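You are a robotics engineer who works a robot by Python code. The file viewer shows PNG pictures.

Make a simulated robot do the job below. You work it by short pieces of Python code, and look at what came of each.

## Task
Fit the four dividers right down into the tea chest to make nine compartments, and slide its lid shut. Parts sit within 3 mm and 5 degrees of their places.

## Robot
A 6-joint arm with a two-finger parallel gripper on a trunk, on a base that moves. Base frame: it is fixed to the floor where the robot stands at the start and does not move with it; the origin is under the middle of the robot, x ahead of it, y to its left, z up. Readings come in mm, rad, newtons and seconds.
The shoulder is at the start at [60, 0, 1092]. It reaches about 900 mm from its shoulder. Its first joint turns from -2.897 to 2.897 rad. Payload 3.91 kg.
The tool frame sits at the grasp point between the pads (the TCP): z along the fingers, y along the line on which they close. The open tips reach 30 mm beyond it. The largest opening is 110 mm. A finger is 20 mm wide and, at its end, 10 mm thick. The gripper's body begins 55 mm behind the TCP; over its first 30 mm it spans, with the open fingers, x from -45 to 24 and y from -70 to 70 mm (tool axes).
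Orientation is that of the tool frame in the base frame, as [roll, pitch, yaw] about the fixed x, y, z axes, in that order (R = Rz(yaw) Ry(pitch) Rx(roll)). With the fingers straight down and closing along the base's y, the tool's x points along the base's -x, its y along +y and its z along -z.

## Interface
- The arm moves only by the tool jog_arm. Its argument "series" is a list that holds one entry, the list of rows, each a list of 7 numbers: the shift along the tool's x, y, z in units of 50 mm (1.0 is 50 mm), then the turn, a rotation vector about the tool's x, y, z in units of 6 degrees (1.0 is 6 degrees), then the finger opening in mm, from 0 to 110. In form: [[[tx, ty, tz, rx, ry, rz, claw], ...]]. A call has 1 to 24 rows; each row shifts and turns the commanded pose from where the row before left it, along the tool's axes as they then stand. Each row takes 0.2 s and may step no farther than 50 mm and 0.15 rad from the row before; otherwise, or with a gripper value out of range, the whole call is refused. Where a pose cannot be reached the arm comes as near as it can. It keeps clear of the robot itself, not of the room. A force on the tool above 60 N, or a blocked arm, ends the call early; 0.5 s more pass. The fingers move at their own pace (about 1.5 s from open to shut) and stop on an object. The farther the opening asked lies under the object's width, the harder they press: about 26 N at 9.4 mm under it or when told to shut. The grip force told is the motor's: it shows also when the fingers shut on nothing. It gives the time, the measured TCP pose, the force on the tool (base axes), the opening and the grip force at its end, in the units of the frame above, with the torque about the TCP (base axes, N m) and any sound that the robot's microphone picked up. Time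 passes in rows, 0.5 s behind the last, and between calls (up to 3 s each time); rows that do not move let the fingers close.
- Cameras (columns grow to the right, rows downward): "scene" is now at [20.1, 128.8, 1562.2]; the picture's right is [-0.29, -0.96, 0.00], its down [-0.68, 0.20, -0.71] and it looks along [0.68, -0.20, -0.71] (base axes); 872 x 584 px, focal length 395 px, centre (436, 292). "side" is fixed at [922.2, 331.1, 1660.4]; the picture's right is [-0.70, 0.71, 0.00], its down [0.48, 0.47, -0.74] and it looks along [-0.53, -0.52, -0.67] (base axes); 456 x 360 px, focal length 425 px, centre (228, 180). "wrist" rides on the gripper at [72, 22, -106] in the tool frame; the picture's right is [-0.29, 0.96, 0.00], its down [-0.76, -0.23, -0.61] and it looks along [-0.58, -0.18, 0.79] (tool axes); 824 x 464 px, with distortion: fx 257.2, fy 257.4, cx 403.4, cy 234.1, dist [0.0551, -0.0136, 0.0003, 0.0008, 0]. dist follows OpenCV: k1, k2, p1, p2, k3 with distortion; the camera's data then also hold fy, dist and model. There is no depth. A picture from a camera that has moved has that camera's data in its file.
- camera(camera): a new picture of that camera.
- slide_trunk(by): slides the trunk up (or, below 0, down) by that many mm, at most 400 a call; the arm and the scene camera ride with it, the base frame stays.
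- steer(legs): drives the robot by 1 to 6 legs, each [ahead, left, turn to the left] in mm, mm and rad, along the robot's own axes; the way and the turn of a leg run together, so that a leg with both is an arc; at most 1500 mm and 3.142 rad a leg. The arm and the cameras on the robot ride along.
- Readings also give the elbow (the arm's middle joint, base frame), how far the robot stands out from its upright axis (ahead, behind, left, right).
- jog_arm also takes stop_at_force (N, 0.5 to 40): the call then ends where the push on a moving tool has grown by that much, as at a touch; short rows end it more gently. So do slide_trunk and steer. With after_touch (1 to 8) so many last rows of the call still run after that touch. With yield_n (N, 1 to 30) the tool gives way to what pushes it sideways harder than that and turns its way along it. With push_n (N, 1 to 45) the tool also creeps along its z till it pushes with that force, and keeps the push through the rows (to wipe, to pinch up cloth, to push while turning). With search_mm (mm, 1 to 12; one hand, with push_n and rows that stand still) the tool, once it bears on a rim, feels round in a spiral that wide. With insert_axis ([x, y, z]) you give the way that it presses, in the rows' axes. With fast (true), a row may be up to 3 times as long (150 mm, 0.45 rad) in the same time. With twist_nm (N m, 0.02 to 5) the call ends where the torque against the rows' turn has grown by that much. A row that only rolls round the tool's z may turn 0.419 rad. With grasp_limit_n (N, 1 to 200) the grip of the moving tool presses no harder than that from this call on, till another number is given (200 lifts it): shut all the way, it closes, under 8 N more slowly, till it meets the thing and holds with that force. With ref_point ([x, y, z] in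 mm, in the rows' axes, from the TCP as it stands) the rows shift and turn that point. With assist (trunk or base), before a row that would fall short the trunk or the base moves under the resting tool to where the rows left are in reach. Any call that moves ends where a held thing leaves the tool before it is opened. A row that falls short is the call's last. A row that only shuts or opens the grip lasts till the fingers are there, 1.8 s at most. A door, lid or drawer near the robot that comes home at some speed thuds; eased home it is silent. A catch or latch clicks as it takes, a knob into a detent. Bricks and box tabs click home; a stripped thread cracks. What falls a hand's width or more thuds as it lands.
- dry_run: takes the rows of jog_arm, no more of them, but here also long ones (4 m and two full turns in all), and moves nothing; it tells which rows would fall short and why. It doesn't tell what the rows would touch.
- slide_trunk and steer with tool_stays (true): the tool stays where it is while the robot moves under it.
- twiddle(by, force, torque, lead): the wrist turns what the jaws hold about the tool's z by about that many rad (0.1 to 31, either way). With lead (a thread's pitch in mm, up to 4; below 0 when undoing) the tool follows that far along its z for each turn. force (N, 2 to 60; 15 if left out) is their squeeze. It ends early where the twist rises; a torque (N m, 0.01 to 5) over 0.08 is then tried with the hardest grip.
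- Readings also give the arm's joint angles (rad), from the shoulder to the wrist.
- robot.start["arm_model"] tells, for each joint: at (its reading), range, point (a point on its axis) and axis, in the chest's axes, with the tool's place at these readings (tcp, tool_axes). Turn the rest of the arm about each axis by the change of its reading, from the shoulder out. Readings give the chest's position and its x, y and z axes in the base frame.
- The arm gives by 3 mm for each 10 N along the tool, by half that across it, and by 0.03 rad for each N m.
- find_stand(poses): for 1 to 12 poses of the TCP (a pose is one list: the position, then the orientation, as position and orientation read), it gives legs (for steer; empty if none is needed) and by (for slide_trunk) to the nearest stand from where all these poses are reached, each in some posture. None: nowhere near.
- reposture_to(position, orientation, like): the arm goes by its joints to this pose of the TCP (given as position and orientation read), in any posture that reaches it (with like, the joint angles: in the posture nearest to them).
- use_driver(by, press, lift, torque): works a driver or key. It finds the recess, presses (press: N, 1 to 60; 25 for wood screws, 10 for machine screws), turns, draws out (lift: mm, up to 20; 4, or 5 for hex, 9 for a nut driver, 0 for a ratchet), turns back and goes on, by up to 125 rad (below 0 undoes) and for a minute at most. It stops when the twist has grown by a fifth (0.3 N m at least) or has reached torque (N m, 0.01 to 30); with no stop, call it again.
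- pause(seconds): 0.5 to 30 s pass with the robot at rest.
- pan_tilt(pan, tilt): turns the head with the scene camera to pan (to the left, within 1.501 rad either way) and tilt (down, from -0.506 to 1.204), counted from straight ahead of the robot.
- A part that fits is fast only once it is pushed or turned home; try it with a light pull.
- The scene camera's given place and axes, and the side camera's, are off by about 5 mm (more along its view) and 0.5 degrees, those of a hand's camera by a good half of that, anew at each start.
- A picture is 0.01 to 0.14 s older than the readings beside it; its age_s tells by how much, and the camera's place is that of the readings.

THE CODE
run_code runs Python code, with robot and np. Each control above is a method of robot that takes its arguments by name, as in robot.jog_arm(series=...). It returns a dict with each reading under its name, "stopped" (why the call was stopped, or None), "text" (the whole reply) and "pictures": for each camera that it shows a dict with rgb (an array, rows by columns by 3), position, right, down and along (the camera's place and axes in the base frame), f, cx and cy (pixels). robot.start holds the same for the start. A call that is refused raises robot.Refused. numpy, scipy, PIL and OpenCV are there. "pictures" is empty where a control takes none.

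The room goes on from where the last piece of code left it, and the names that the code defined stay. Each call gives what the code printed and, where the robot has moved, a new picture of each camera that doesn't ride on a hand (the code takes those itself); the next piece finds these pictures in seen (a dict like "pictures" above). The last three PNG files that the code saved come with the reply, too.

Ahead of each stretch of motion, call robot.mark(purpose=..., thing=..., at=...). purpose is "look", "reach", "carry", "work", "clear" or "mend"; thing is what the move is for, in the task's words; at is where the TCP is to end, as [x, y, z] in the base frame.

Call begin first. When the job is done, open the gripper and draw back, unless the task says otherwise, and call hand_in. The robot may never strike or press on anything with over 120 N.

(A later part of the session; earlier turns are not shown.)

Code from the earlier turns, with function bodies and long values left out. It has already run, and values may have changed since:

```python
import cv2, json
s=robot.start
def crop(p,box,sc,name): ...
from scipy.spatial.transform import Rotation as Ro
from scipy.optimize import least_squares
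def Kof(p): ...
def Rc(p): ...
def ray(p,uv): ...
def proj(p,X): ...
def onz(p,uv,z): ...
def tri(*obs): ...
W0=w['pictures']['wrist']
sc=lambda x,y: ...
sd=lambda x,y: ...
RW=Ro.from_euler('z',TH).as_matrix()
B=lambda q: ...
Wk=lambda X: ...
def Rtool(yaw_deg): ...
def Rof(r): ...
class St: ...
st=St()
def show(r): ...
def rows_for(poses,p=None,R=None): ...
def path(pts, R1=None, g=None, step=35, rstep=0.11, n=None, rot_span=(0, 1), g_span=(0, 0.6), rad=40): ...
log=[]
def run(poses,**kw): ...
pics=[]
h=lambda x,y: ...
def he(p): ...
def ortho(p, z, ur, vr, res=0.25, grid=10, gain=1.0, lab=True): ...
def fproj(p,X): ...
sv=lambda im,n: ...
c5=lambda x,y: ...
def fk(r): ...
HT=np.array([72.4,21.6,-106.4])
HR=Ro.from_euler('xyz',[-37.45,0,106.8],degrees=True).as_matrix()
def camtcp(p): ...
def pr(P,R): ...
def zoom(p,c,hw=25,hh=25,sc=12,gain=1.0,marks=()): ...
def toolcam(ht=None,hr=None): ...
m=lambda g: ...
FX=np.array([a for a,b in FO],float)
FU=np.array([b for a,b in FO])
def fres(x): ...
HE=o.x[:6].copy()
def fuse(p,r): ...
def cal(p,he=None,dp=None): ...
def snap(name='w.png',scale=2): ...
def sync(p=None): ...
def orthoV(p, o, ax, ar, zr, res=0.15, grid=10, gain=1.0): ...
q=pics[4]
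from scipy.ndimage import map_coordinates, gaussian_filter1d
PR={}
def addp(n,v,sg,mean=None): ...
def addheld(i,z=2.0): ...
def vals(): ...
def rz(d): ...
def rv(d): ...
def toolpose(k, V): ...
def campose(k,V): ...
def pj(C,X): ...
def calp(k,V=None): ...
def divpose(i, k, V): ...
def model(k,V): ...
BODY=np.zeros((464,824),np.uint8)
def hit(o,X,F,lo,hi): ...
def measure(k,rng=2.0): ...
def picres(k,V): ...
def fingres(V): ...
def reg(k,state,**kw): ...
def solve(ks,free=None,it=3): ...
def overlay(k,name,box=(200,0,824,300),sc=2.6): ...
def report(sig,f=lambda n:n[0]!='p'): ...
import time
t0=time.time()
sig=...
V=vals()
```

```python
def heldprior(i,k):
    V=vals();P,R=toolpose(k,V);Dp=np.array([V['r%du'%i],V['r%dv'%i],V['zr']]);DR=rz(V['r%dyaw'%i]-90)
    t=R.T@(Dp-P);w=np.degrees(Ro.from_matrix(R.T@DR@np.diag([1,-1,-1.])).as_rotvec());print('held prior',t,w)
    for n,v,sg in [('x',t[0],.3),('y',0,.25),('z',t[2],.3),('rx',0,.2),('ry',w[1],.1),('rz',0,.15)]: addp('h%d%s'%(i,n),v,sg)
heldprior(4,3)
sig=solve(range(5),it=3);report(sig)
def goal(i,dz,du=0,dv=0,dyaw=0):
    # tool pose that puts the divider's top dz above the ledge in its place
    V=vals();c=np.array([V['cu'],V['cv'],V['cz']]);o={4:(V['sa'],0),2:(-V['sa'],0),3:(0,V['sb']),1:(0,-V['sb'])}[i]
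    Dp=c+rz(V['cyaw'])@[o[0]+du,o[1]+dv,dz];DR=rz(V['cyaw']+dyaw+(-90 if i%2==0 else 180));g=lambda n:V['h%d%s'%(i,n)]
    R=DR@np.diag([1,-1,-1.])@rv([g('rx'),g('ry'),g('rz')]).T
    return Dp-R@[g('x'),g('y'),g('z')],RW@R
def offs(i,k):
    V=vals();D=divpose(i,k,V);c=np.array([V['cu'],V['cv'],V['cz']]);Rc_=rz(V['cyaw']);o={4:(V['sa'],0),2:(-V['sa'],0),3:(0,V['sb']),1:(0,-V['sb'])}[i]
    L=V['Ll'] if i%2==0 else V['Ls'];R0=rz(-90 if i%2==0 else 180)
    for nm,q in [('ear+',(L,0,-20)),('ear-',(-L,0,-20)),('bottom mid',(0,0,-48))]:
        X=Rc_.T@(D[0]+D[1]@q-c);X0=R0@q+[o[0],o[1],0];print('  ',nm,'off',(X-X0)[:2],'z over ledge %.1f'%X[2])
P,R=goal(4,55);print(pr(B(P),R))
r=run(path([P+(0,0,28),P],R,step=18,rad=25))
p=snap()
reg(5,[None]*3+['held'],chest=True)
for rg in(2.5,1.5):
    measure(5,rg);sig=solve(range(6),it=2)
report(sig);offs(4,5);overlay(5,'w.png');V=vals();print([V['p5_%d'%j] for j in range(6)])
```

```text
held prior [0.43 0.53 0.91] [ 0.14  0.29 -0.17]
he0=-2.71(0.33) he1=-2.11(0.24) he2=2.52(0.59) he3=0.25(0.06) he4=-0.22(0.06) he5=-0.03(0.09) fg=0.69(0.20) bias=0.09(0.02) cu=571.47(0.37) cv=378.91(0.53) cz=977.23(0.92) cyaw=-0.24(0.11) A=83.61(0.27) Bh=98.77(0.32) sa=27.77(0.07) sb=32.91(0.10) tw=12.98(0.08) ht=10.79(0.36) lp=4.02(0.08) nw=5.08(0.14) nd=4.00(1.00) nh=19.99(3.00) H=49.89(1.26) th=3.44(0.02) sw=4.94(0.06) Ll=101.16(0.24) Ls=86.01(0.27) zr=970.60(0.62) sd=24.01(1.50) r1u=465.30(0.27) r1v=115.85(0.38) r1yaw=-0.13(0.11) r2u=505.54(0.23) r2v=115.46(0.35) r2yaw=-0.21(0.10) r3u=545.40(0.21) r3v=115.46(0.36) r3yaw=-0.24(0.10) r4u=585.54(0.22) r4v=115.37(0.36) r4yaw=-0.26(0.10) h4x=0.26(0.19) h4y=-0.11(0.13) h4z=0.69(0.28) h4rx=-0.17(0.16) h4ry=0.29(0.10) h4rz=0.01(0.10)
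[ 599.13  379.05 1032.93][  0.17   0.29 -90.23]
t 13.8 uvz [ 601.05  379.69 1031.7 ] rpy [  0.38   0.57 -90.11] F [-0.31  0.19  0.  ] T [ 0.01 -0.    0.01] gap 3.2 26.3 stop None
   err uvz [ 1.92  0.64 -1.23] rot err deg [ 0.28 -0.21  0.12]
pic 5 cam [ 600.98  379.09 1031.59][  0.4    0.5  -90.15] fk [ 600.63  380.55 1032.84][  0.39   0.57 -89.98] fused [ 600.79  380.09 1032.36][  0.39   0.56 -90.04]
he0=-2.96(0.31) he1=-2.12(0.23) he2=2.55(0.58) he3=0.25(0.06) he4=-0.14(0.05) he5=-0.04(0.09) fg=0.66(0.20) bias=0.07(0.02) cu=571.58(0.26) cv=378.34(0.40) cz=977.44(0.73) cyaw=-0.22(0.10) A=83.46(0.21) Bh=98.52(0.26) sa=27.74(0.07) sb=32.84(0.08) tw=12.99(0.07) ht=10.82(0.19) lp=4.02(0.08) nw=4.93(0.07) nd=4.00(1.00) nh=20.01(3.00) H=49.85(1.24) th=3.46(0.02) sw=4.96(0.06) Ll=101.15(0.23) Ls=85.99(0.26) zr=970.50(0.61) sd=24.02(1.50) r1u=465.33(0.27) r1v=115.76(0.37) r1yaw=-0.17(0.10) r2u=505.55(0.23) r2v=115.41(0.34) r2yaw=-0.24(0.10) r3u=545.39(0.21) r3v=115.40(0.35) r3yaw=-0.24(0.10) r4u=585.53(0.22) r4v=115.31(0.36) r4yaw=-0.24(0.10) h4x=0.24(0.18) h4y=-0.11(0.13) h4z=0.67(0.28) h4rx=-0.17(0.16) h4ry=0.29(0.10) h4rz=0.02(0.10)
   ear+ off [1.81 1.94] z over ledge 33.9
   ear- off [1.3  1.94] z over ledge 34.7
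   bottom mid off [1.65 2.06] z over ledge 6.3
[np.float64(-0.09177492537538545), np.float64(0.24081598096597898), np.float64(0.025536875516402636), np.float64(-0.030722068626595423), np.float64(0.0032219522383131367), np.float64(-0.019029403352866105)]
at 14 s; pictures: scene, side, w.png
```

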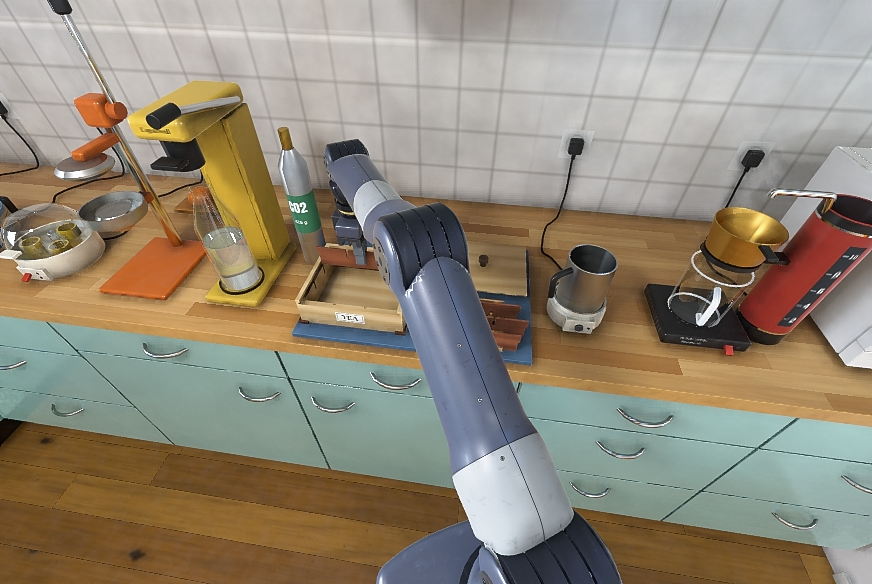

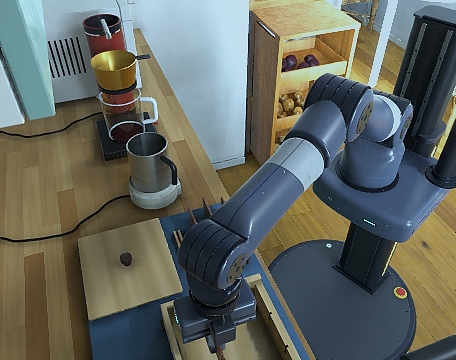

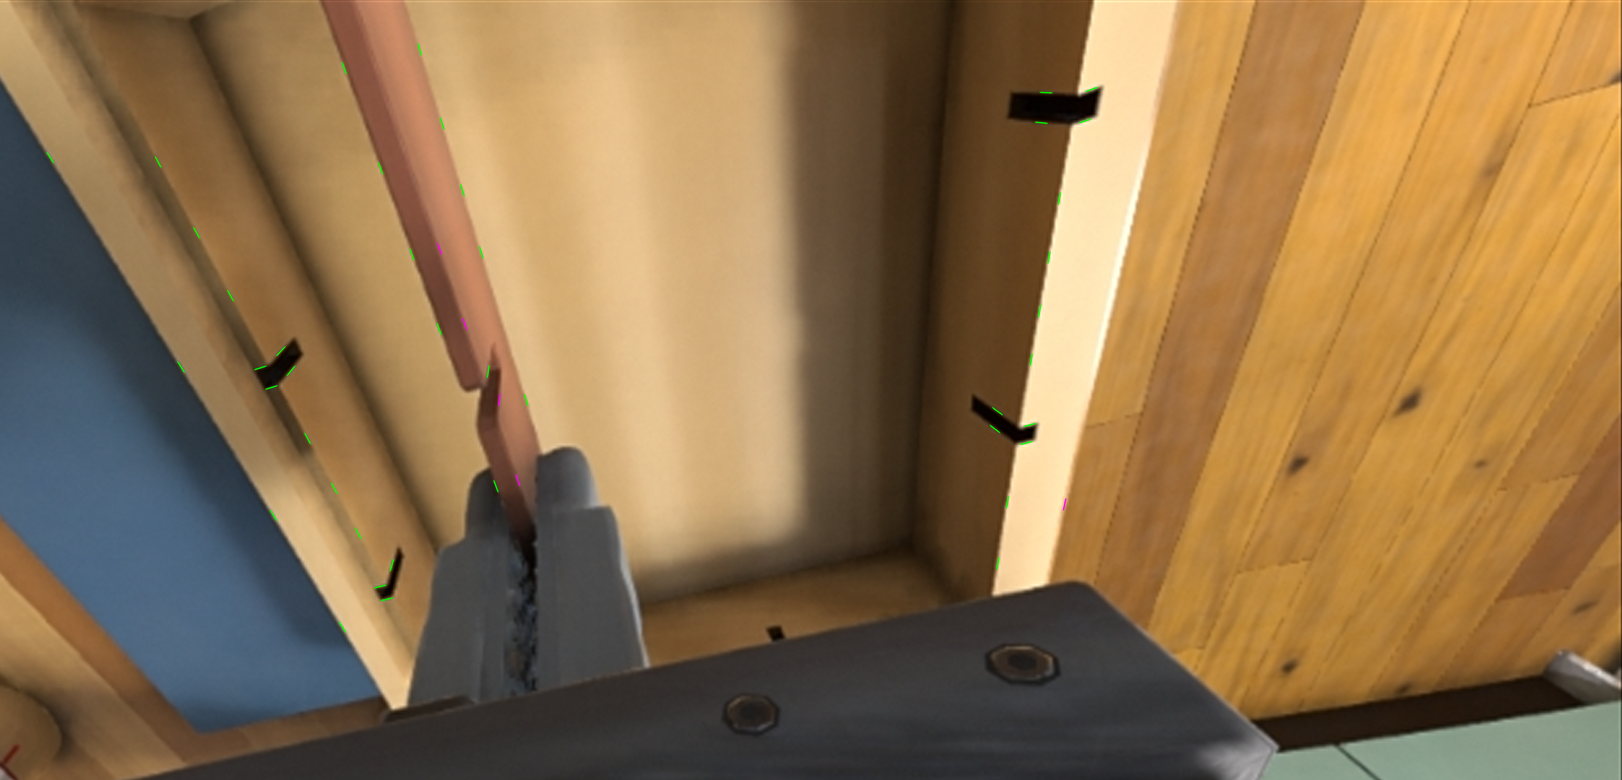

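```python
def ik(P,R,r):
    def f(x):
        q=np.insert(x,2,0);a,b=fk({'joint angles':q,'chest axes':r['chest axes'],'chest position':r['chest position']})
        return np.r_[a-P,300*Ro.from_matrix(b@R.T).as_rotvec()]
    return least_squares(f,np.delete(np.array(r['joint angles']),2)).x
qq=lambda r:np.delete(np.array(r['joint angles']),2)
# relative moves as sent
starts=[(np.array(s['position']),Rof(s)),log[0][:2],pics[1]['pose'],log[2][:2],log[3][:2],log[4][:2]]
cmd=fk(s);prev=s
for (P0,R0),(P1,R1,r_) in zip(starts,log):
    t=R0.T@(P1-P0);dR=R0.T@R1
    cmd=(cmd[0]+cmd[1]@t,cmd[1]@dR);a=fk(prev);c2=(a[0]+a[1]@t,a[1]@dR)
    print('move',1000*(qq(r_)-qq(prev)),r_['chest position']);print('   errA',1000*(qq(r_)-ik(*cmd,r_)),Wk(fk(r_)[0]-cmd[0]),'\n   errB',1000*(qq(r_)-ik(*c2,r_)),Wk(fk(r_)[0]-c2[0]));prev=r_
```

```text
move [-681.  529. -279.    0. -249.  -16.] [0.4, 1.0, 1091.1]
   errA [-3.25  2.35 -2.14  0.64  1.62  2.75] [ 0.13  1.74 -0.42] 
   errB [-3.25  2.35 -2.14  0.64  1.62  2.75] [ 0.13  1.74 -0.42]
move [  -9.  190.  -68.   -2. -121. -428.] [0.6, 0.9, 1091.1]
   errA [-2.73 -2.72  4.38 -1.29  1.38  1.47] [-1.77  0.92  0.04] 
   errB [ 0.33 -4.94  6.45 -1.96 -0.3  -1.  ] [-1.75 -0.87  0.56]
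move [  -1.  149.  110.    9. -262.    7.] [0.8, 0.9, 1091.1]
   errA [ 0.1  -1.97  5.25  4.94 -0.92  0.18] [-1.7   0.57 -0.43] 
   errB [ 2.56  1.19 -0.64  6.34 -1.24 -1.39] [ 0.39 -0.16 -0.45]
move [ 0.  0. -2.  0.  4. -1.] [0.6, 1.0, 1091.1]
   errA [ 0.21 -1.2   1.57  4.97  3.88 -0.95] [-1.37  0.58  0.2 ] 
   errB [ 0.11  0.78 -3.66  0.03  4.79 -1.12] [0.33 0.   0.63]
move [-364.  127. -635.   -5.  508.  361.] [0.9, 0.8, 1091.8]
   errA [-1.46  1.37 -2.03  1.24  5.77 -1.49] [-1.21  0.64 -0.17] 
   errB [-2.87  0.76  2.04 -4.43 -0.09 -1.82] [-0.81  0.54 -1.17]
move [-45. 140. -65.   3. -88.  43.] [1.0, 0.8, 1091.8]
   errA [-2.34  0.83 -0.5   1.7  -2.79 -2.94] [-0.47  1.92 -0.37] 
   errB [-0.68  0.93 -1.49  0.23 -6.96 -1.56] [ 1.19  1.36 -0.09]
at 14 s; pictures: none, as the robot has not moved
```

```python
def syncfit(k=None):
    k=len(pics)-1 if k is None else k;P,R=toolpose(k,vals());st.p=B(P);st.R=RW@R
def look(state,i=None,name='w.png',rgs=(2.5,1.5),**kw):
    global sig
    snap(name);k=len(pics)-1;reg(k,state,**kw)
    ks=[j for j in range(k+1) if 'state' in pics[j] and not pics[j].get('out')]
    for rg in rgs:
        measure(k,rg);sig=solve(ks,it=2)
    V=vals();r_=picres(k,V);print('  n',len(r_),'med %.2f'%np.median(np.abs(r_)),'dp',np.array([V['p%d_%d'%(k,j)] for j in range(6)]));P,R=toolpose(k,V);print('  tool',pr(B(P),RW@R))
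    if i: offs(i,k)
    overlay(k,name);return k
def line(P,R,zs,g=None,nfix=2):
    # correct to P,R over the first rows while going through heights zs
    out=[];p0=Wk(st.p);w=Ro.from_matrix(st.R.T@R).as_rotvec()
    for j,z in enumerate(zs):
        f=min(1,(j+1)/nfix);q=p0*(1-f)+np.array(P)*f;q[2]=z
        out.append((B(q),st.R@Ro.from_rotvec(w*f).as_matrix(),st.g if g is None else g))
    return out
syncfit();P,R=goal(4,52)
r=run(line(P,R,np.linspace(st.p[2],P[2],4)[1:],nfix=3))
print(1000*(qq(log[-1][2])-qq(log[-2][2])))
look([None]*3+['held'],4,chest=True)
```

```text
t 14.7 uvz [ 600.1   377.48 1030.3 ] rpy [  0.15   0.06 -90.39] F [ 0.22 -0.01 -0.2 ] T [-0.04  0.01  0.01] gap 3.2 26.1 stop None
   err uvz [ 0.88 -1.    0.19] rot err deg [-0.23  0.03 -0.19]
[ 0. -2.  9. -5.  4.  7.]
pic 6 cam [ 599.01  377.82 1031.21][  0.11   0.05 -90.48] fk [ 598.69  378.19 1031.11][  0.01  -0.01 -90.37] fused [ 599.03  377.97 1030.97][  0.06   0.01 -90.4 ]
  n 50 med 0.25 dp [-0.08  0.04 -0.08 -0.02  0.02 -0.05]
  tool [ 598.95  378.01 1030.89][  0.04  -0.01 -90.44]
   ear+ off [-0.86 -0.59] z over ledge 33.5
   ear- off [ 0.04 -0.6 ] z over ledge 32.4
   bottom mid off [-0.46 -0.75] z over ledge 5.0
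at 15 s; pictures: scene, side, w.png
```

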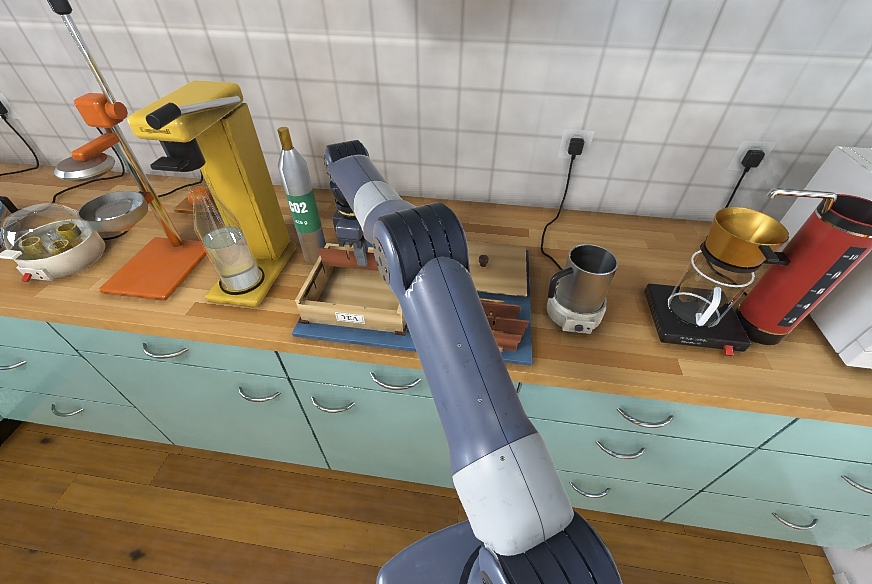

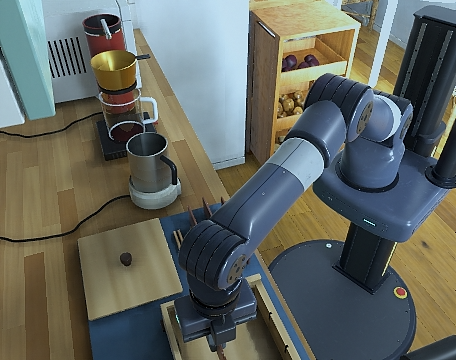

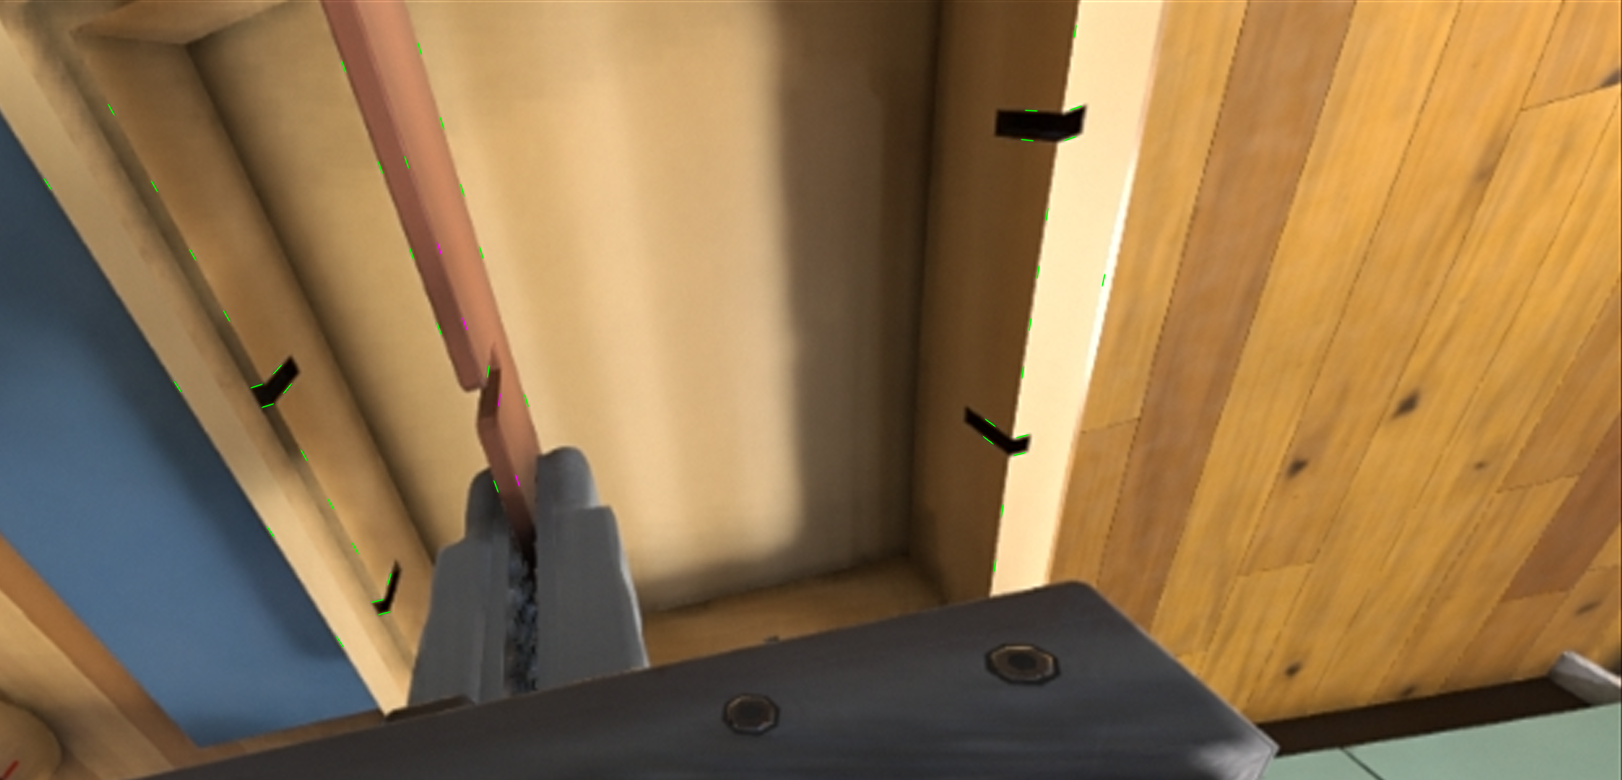

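```python
V=vals();P5,R5=toolpose(5,V)
starts.append((B(P5),RW@R5))
cmd=(fk(s)[0],Ro.from_euler('xyz',[np.pi,0,np.pi]).as_matrix());prev=s
for (P0,R0),(P1,R1,r_) in zip(starts,log):
    t=R0.T@(P1-P0);dR=R0.T@R1
    cmd=(cmd[0]+cmd[1]@t,cmd[1]@dR);a=fk(prev);c2=(a[0]+a[1]@t,a[1]@dR)
    e=lambda c:(1000*(qq(r_)-ik(*c,r_)),Wk(fk(r_)[0]-c[0]),Wk(np.degrees(Ro.from_matrix(fk(r_)[1]@c[1].T).as_rotvec())))
    print('move',1000*(qq(r_)-qq(prev)),pr(*cmd));print('   errA',*e(cmd),'\n   errB',*e(c2));prev=r_
for _ in range(2):
    q=robot.camera(camera='wrist')['pictures']['wrist'];print(pr(*camtcp(q)),q['age_s'],np.abs(q['rgb'].astype(int)-pics[-1]['rgb']).mean())
print([q['age_s'] for q in pics])
```

```text
move [-681.  529. -279.    0. -249.  -16.] [ 530.98   99.   1160.  ][   0.03   -0.02 -115.09]
   errA [-3.83  1.66 -1.36  0.33  1.    2.36] [-0.03  1.93 -0.35] [0.01 0.08 0.08] 
   errB [-3.25  2.35 -2.14  0.64  1.62  2.75] [ 0.13  1.74 -0.42] [0.02 0.11 0.03]
move [  -9.  190.  -68.   -2. -121. -428.] [ 582.02  111.88 1085.  ][  0.01  -0.03 -90.09]
   errA [-3.3  -3.35  5.1  -1.62  0.76  1.12] [-1.9   1.14  0.14] [-0.11  0.13  0.14] 
   errB [ 0.33 -4.94  6.45 -1.96 -0.3  -1.  ] [-1.75 -0.87  0.56] [-0.12  0.05  0.06]
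move [  -1.  149.  110.    9. -262.    7.] [587.96 115.52 971.6 ][  0.12   0.13 -90.41]
   errA [-0.41 -2.45  5.79  4.58 -1.51 -0.14] [-1.77  0.77 -0.33] [ 0.21  0.14 -0.09] 
   errB [ 2.56  1.19 -0.64  6.34 -1.24 -1.39] [ 0.39 -0.16 -0.45] [ 0.33  0.01 -0.23]
move [ 0.  0. -2.  0.  4. -1.] [587.36 115.52 971.6 ][  0.12   0.13 -90.41]
   errA [-0.3  -1.67  2.12  4.61  3.29 -1.26] [-1.43  0.78  0.3 ] [ 0.2   0.25 -0.03] 
   errB [ 0.11  0.78 -3.66  0.03  4.79 -1.12] [0.33 0.   0.63] [-0.02  0.11  0.06]
move [-364.  127. -635.   -5.  508.  361.] [ 592.13  339.22 1100.12][  0.12   0.13 -90.31]
   errA [-2.24  0.26 -0.14  0.75  4.62 -1.72] [-1.57  0.87 -0.12] [-0.1   0.26  0.23] 
   errB [-2.87  0.76  2.04 -4.43 -0.09 -1.82] [-0.81  0.54 -1.17] [-0.3   0.01  0.26]
move [-45. 140. -65.   3. -88.  43.] [ 601.47  378.4  1033.16][  0.29   0.42 -90.34]
   errA [-3.1  -0.3   1.54  1.2  -4.06 -3.16] [-0.83  2.15 -0.32] [ 0.14 -0.1   0.36] 
   errB [-0.68  0.93 -1.49  0.23 -6.96 -1.56] [ 1.19  1.36 -0.09] [ 0.24 -0.36  0.13]
move [ 0. -2.  9. -5.  4.  7.] [ 599.95  376.61 1030.82][  0.07   0.19 -90.5 ]
   errA [-3.87  1.43 -3.63 -2.38  4.97  1.68] [-1.26  1.58  0.29] [-0.2   0.06  0.13] 
   errB [-0.77  1.67 -5.07 -3.57  8.99  4.86] [-0.44 -0.56  0.61] [-0.34  0.16 -0.22]
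[ 599.01  377.82 1031.21][  0.11   0.05 -90.48] 0.039 0.9557823485102109
[ 599.01  377.82 1031.21][  0.11   0.05 -90.48] 0.039 6.8124424589889525
[0.013, 0.023, 0.045, 0.024, 0.014, 0.025, 0.039]
at 15 s; pictures: none, as the robot has not moved
```

```python
def Rw(r_,p_,y_): return RW@Ro.from_euler('xyz',[180+r_,p_,y_],degrees=True).as_matrix()
st.p=B((598.95,378.06,1030.8));st.R=Rw(0,0.14,-90.28)
P,R=goal(4,26);print(pr(B(P),R))
zs=np.r_[np.arange(1029.3,1022,-1.4),np.linspace(1020,P[2],8)]
r=run(line(P,R,zs),stop_at_force=2.5)
look([None]*3+['held'],4,chest=True)
```

```text
[ 599.32  378.5  1003.92][  0.15   0.3  -90.19]
t 17.8 uvz [ 599.53  378.21 1009.  ] rpy [  0.15   0.17 -90.39] F [ 0.27 -0.1   0.  ] T [ 0.    0.02 -0.02] gap 3.2 25.5 stop stopped in row 13: the force on the tool changed by as much as was asked; the commanded pose now lies on the row's line, as far along as the tool got
   err uvz [ 0.21 -0.29  5.08] rot err deg [-0.13 -0.   -0.21]
pic 7 cam [ 599.76  376.57 1008.9 ][  0.1    0.05 -90.43] fk [ 599.77  377.71 1010.28][  0.09   0.18 -90.44] fused [ 599.72  377.58 1009.75][  0.11   0.15 -90.43]
  n 51 med 0.29 dp [-0.05  0.15 -0.49 -0.02 -0.02  0.03]
  tool [ 599.67  377.73 1009.26][  0.13   0.13 -90.4 ]
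   ear+ off [-0.11 -0.79] z over ledge 11.5
   ear- off [ 0.59 -0.79] z over ledge 10.8
   bottom mid off [ 0.25 -0.88] z over ledge -16.9
at 18 s; pictures: scene, side, w.png
```

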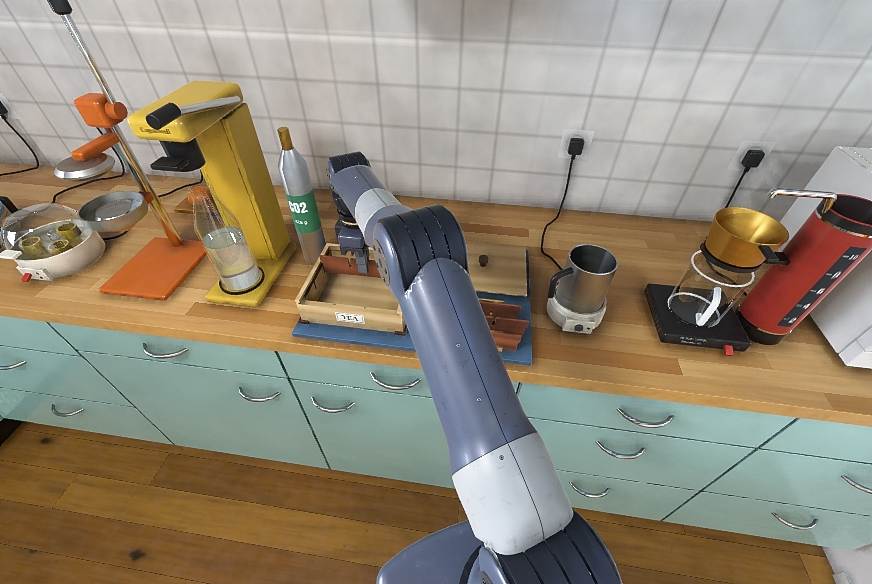

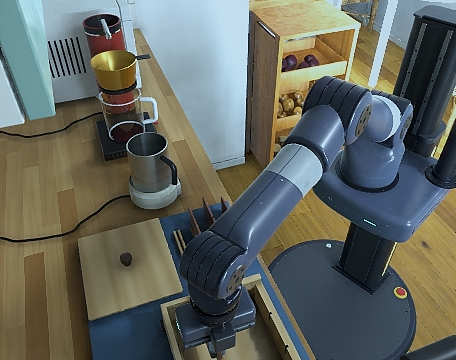

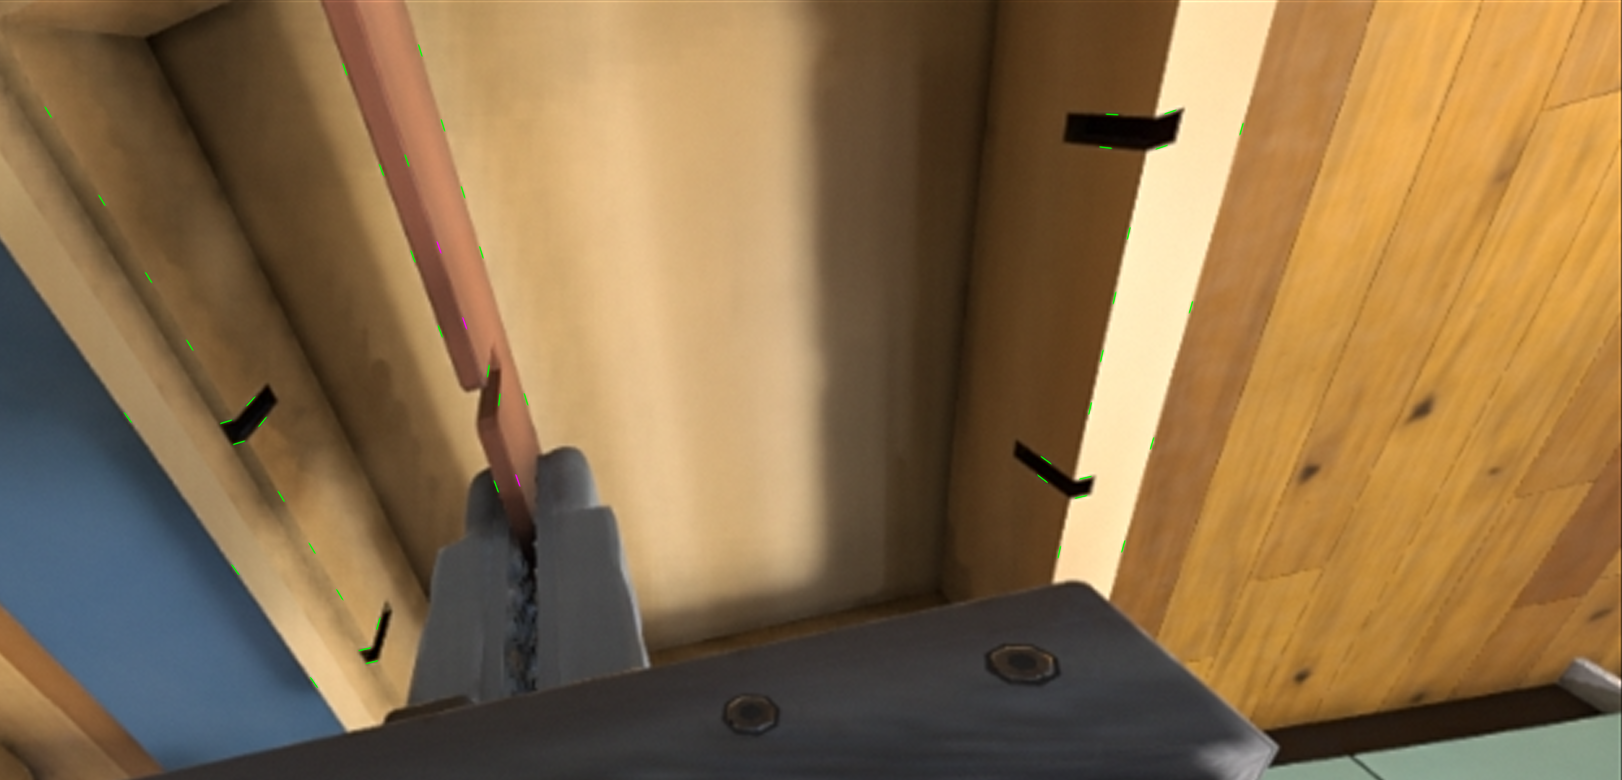

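```python
print(r['text'])
sv(np.hstack([zoom(pics[k],(390,152),18,28,13,gain=1.3) for k in(5,6,7)]),'a.png')
for k in (4,5,6,7):
    print(k,[(m[0][3:],round(float(x*m[5]),2)) for m,x in zip(pics[k]['meas'],picres(k,vals())) if m[0].startswith('d4')])
V=vals();V['h4ry']+=1;V['h4x']-=15*np.radians(1)
print('+1deg',[(m[0][3:],round(float(x*m[5]),2)) for m,x in zip(pics[7]['meas'],picres(7,V)) if m[0].startswith('d4')])
V=vals()
sv(np.vstack([orthoV(calp(7),V['cu']-V['A'],1,(325,430),(915,990),res=.1,gain=1.8,grid=5),ortho(calp(7),V['cz'],(470,505),(325,430),res=.1,gain=1.3,grid=5)]),'b.png')
crop(seen['side'],(150,260,310,360),8,'c.png')
```

```text
time_s: 17.8
position: [703.2, 89.4, 1009.0]
orientation: [-3.139, 0.003, -2.014]
contact_force: [0.2, -0.2, 0.0]
ft_torque: [0.01, 0.02, -0.02]
finger_gap: 3.2
finger_force: 25.5
joint angles: [-0.136, 1.124, 0.0, 0.536, 0.002, 1.477, -0.991]
elbow: [371.9, 42.0, 1277.0]
joints allow a turn about the tool's z of: [4.014, -1.92]
trunk travel left (down, up): [-532.0, 58.0]
robot x, y, heading: [0.7, 1.7, -0.0]
stands out: [764.0, 296.0, 296.0, 296.0]
chest position: [1.0, 0.8, 1091.7]
chest axes: [[1.0, 0.0, -0.0014], [0.0, 1.0, -0.0007], [0.0014, 0.0007, 1.0]]
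head pan, tilt: [-0.293, 0.785]
stopped in row 13: the force on the tool changed by as much as was asked; the commanded pose now lies on the row's line, as far along as the tool got
4 [('tf1', 0.2), ('tn1', -0.62), ('bn1', 0.08), ('tf2', 0.05), ('tf2', 0.07), ('tf2', 0.03), ('tf2', -0.79), ('tn2', -0.73), ('tn2', -0.84), ('tn2', 0.05), ('tn2', 0.42), ('bn2', 0.04), ('bn2', 0.01), ('bn2', -0.26), ('bn2', 0.19), ('s1-1', -0.45), ('s11', 0.16)]
5 [('tf1', 0.25), ('tn1', -0.68), ('bn1', 0.07), ('tf2', 0.02), ('tf2', 0.01), ('tf2', -0.01), ('tf2', -0.04), ('tn2', -0.89), ('tn2', -0.99), ('bn2', 0.01), ('bn2', 0.01), ('bn2', -0.01), ('bn2', -0.03), ('s1-1', -0.45), ('s11', 0.15)]
6 [('tf1', 0.23), ('tn1', -0.5), ('bn1', 0.07), ('tf2', 0.03), ('tf2', 0.03), ('tf2', -0.01), ('tf2', -0.05), ('tn2', -0.88), ('tn2', -0.94), ('tn2', 0.18), ('bn2', 0.04), ('bn2', 0.03), ('bn2', -0.01), ('bn2', -0.07), ('s1-1', -0.44), ('s11', 0.14)]
7 [('tf1', 0.17), ('tn1', -0.66), ('bn1', 0.06), ('tf2', -0.07), ('tf2', -0.08), ('tf2', -0.11), ('tf2', -0.14), ('tn2', -0.94), ('tn2', -1.06), ('tn2', -0.17), ('bn2', -0.02), ('bn2', -0.03), ('bn2', -0.09), ('bn2', -0.11), ('s1-1', -0.45), ('s11', 0.14)]
+1deg [('tf1', 0.02), ('tn1', -0.79), ('bn1', 0.0), ('tf2', -0.49), ('tf2', -0.63), ('tf2', -0.81), ('tf2', -1.01), ('tn2', -1.3), ('tn2', -1.52), ('tn2', -0.76), ('bn2', -0.2), ('bn2', -0.26), ('bn2', -0.38), ('bn2', -0.46), ('s1-1', -0.35), ('s11', 0.25)]
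at 18 s; pictures: a.png, b.png, c.png
```

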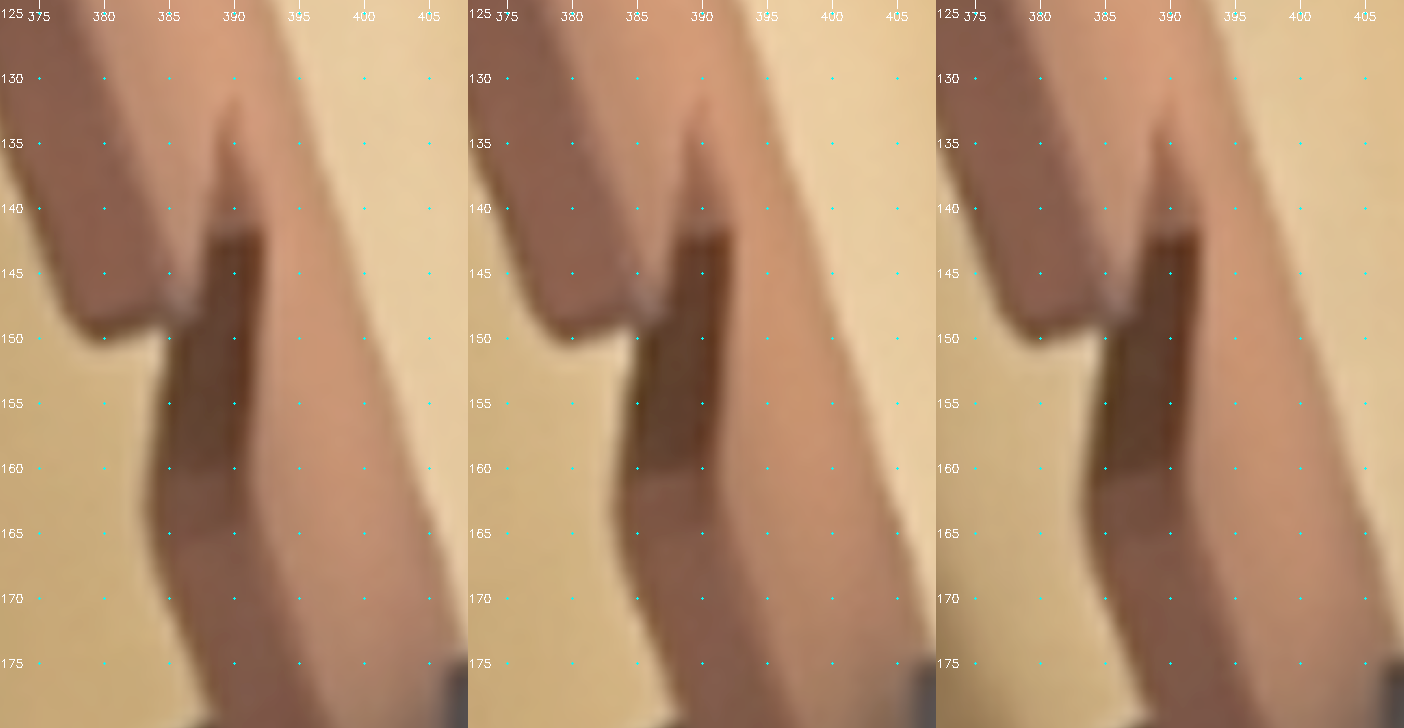

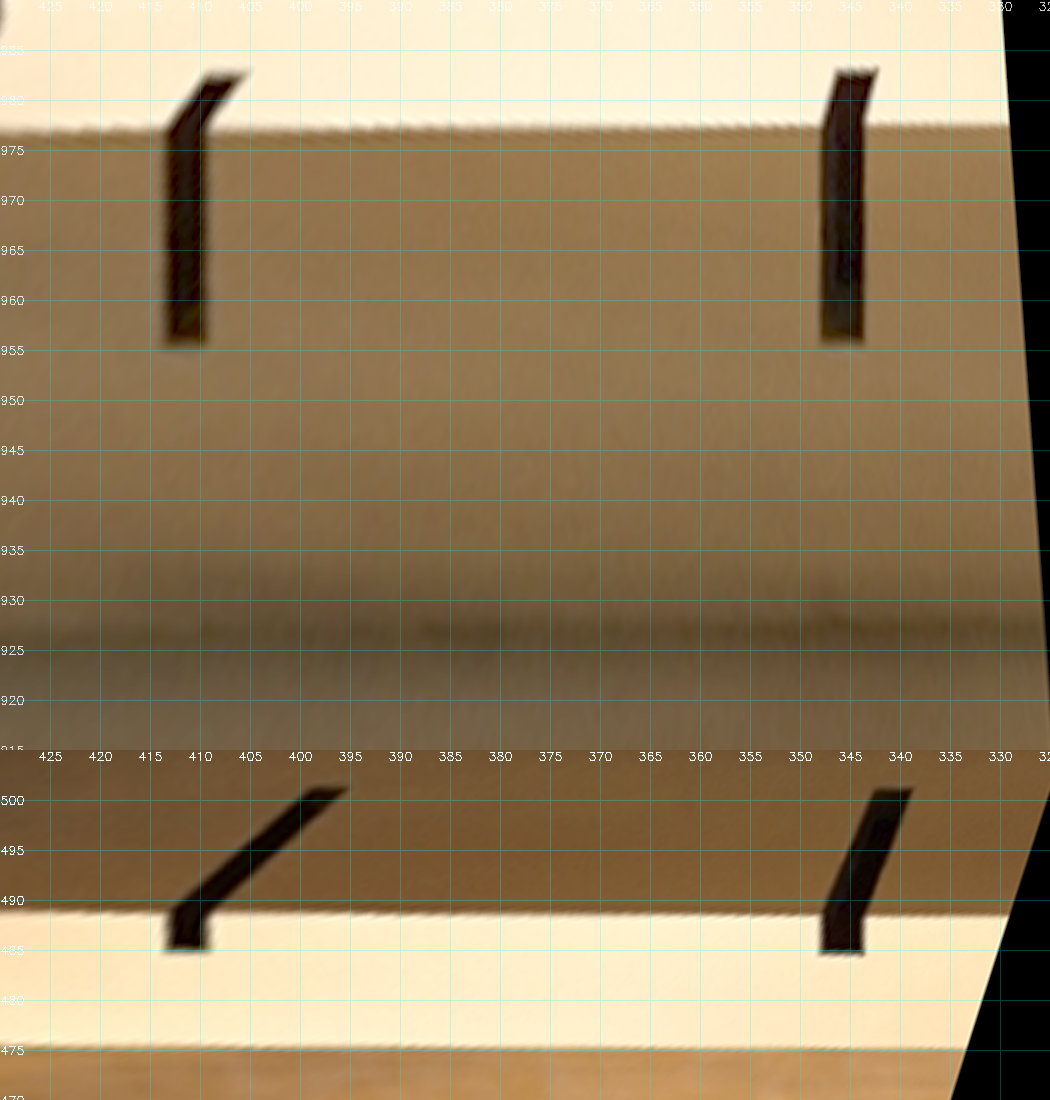

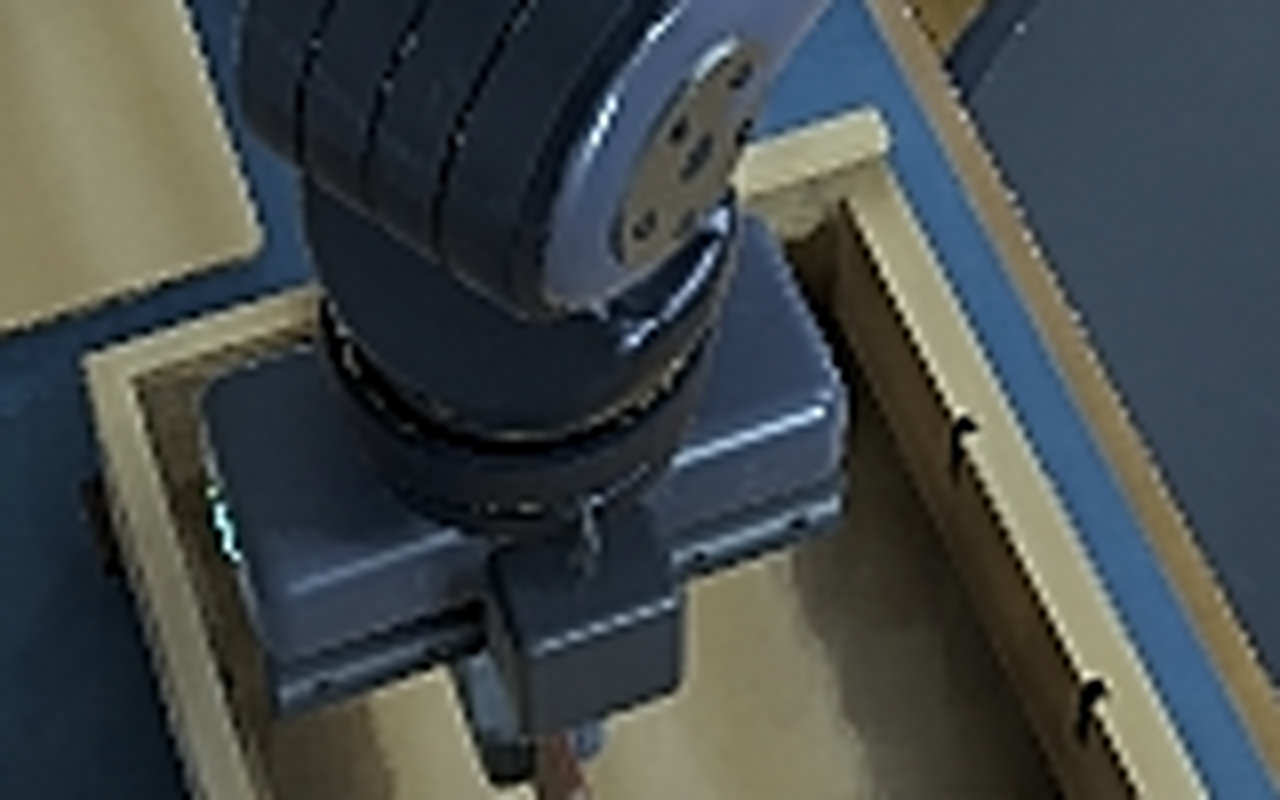

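```python
def run(poses,**kw):
    rows=rows_for(poses);p0=st.p.copy();R0=st.R.copy()
    r=robot.jog_arm(series=[rows],**kw)
    st.p,st.R,st.g=poses[-1][0].copy(),poses[-1][1].copy(),poses[-1][2]; st.last=r
    show(r)
    if r['stopped']:
        import re
        m=re.search(r'row (\d+)',r['stopped'])
        if m and "on the row's line" in r['stopped']:
            j=int(m.group(1))-1;a=p0 if j==0 else poses[j-1][0];b=poses[j][0];d=(b-a)/(np.linalg.norm(b-a)+1e-9)
            st.p=a+d*((fk(r)[0]-a)@d);st.R=poses[j][1].copy()
        else: st.p,st.R=fk(r)
    log.append((st.p.copy(),st.R.copy(),r))
    print('   aim',pr(st.p,st.R),'fk',pr(*fk(r)),'meanF',Wk(r['mean force']) if 'mean force' in r else '',[l for l in r['text'].split('\n') if 'sound' in l or 'heard' in l])
    return r
P,R=goal(4,26);st.p=B((599.32,378.5,1010.0));st.R=Rw(0.15,0.3,-90.19)
P,R=goal(4,23,du=-0.1,dv=0.45,dyaw=0.12);print(pr(B(P),R))
zs=np.r_[1009.6,np.linspace(1009,P[2],9)]
r=run(line(P,R,zs),stop_at_force=3)
look([None]*3+['held'],4,chest=True)
```

```text
[ 599.34  378.91 1001.11][  0.11   0.3  -90.08]
t 20.1 uvz [ 599.61  379.24 1002.3 ] rpy [  0.15   0.17 -90.39] F [ 0.47 -0.77 -0.6 ] T [ 0.01  0.03 -0.02] gap 3.2 26.2 stop None
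   aim [ 599.34  378.91 1001.11][  0.11   0.3  -90.08] fk [ 599.64  379.16 1002.24][  0.05   0.14 -90.38] meanF  []
pic 8 cam [ 600.7   377.72 1000.84][  0.1    0.01 -90.52] fk [ 599.64  379.16 1002.24][  0.05   0.14 -90.38] fused [ 599.84  378.89 1001.97][  0.08   0.12 -90.41]
  n 52 med 0.25 dp [ 0.21 -0.06 -0.32 -0.01 -0.03  0.01]
  tool [ 600.05  378.83 1001.65][  0.1    0.11 -90.4 ]
   ear+ off [0.29 0.25] z over ledge 3.8
   ear- off [0.89 0.25] z over ledge 3.1
   bottom mid off [0.6  0.15] z over ledge -24.5
at 20 s; pictures: scene, side, w.png
```

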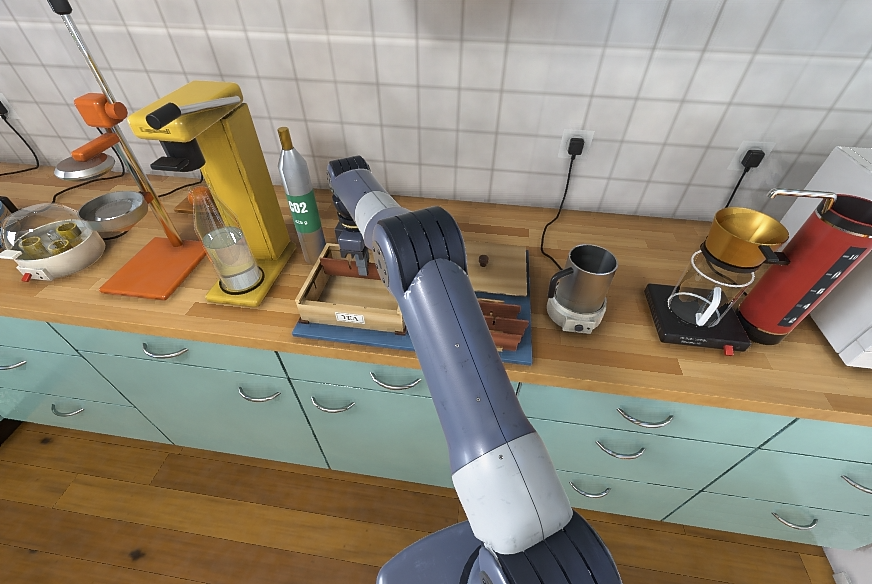

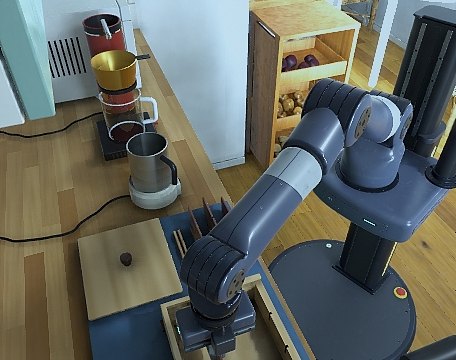

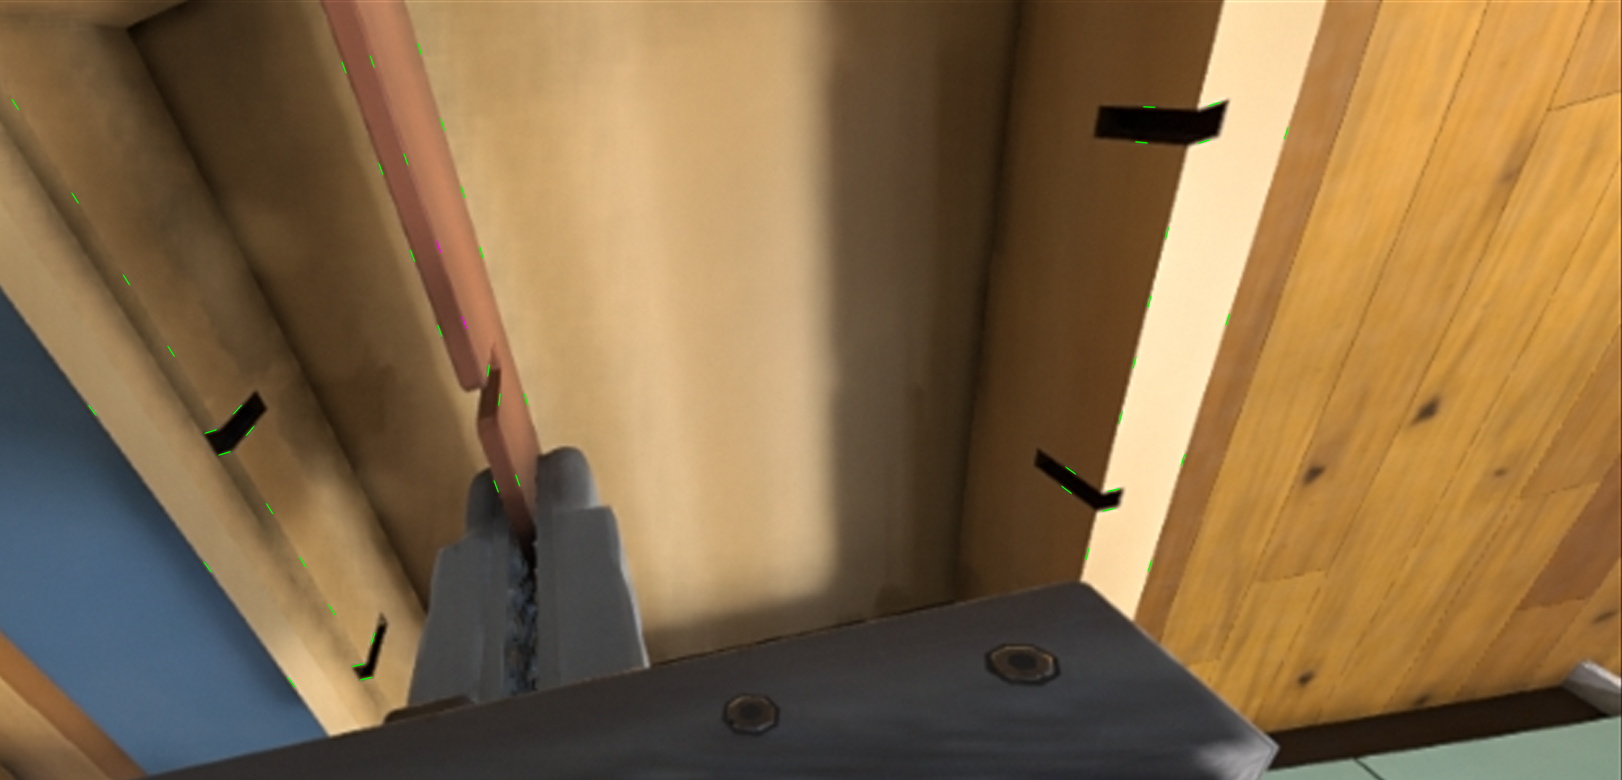

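```python
P,R=goal(4,-3.5,du=-0.7,dv=0.25,dyaw=0.22);print(pr(B(P),R))
zs=np.r_[np.arange(1000.3,995,-1.0),np.linspace(993.5,980,6),np.arange(978.7,P[2],-1.0)]
r=run(line(P,R,zs,nfix=1),stop_at_force=4)
look([None]*3+['held'],4,chest=True,nobot=True)
```

```text
[598.76 378.77 974.68][  0.08   0.31 -90.01]
t 22.1 uvz [598.83 378.54 998.4 ] rpy [  0.15  -0.29 -90.39] F [ 0.85 -0.16  1.4 ] T [-0.12 -0.   -0.05] gap 3.2 26.2 stop stopped in row 7: the force on the tool changed by as much as was asked; the commanded pose now lies on the row's line, as far along as the tool got
   aim [598.76 378.77 998.16][  0.08   0.31 -90.01] fk [597.87 378.46 998.16][  0.01  -0.22 -90.35] meanF  []
pic 9 cam [598.56 378.42 998.74][  0.05  -0.22 -90.54] fk [597.87 378.46 998.16][  0.01  -0.22 -90.35] fused [598.2  378.47 998.33][  0.05  -0.23 -90.4 ]
  n 44 med 0.34 dp [-0.01  0.12  0.09  0.   -0.02  0.03]
  tool [598.19 378.59 998.42][  0.07  -0.23 -90.37]
   ear+ off [-1.6  -0.24] z over ledge 1.5
   ear- off [-1.17 -0.25] z over ledge -0.4
   bottom mid off [-1.37 -0.51] z over ledge -27.5
at 22 s; pictures: scene, side, w.png
```

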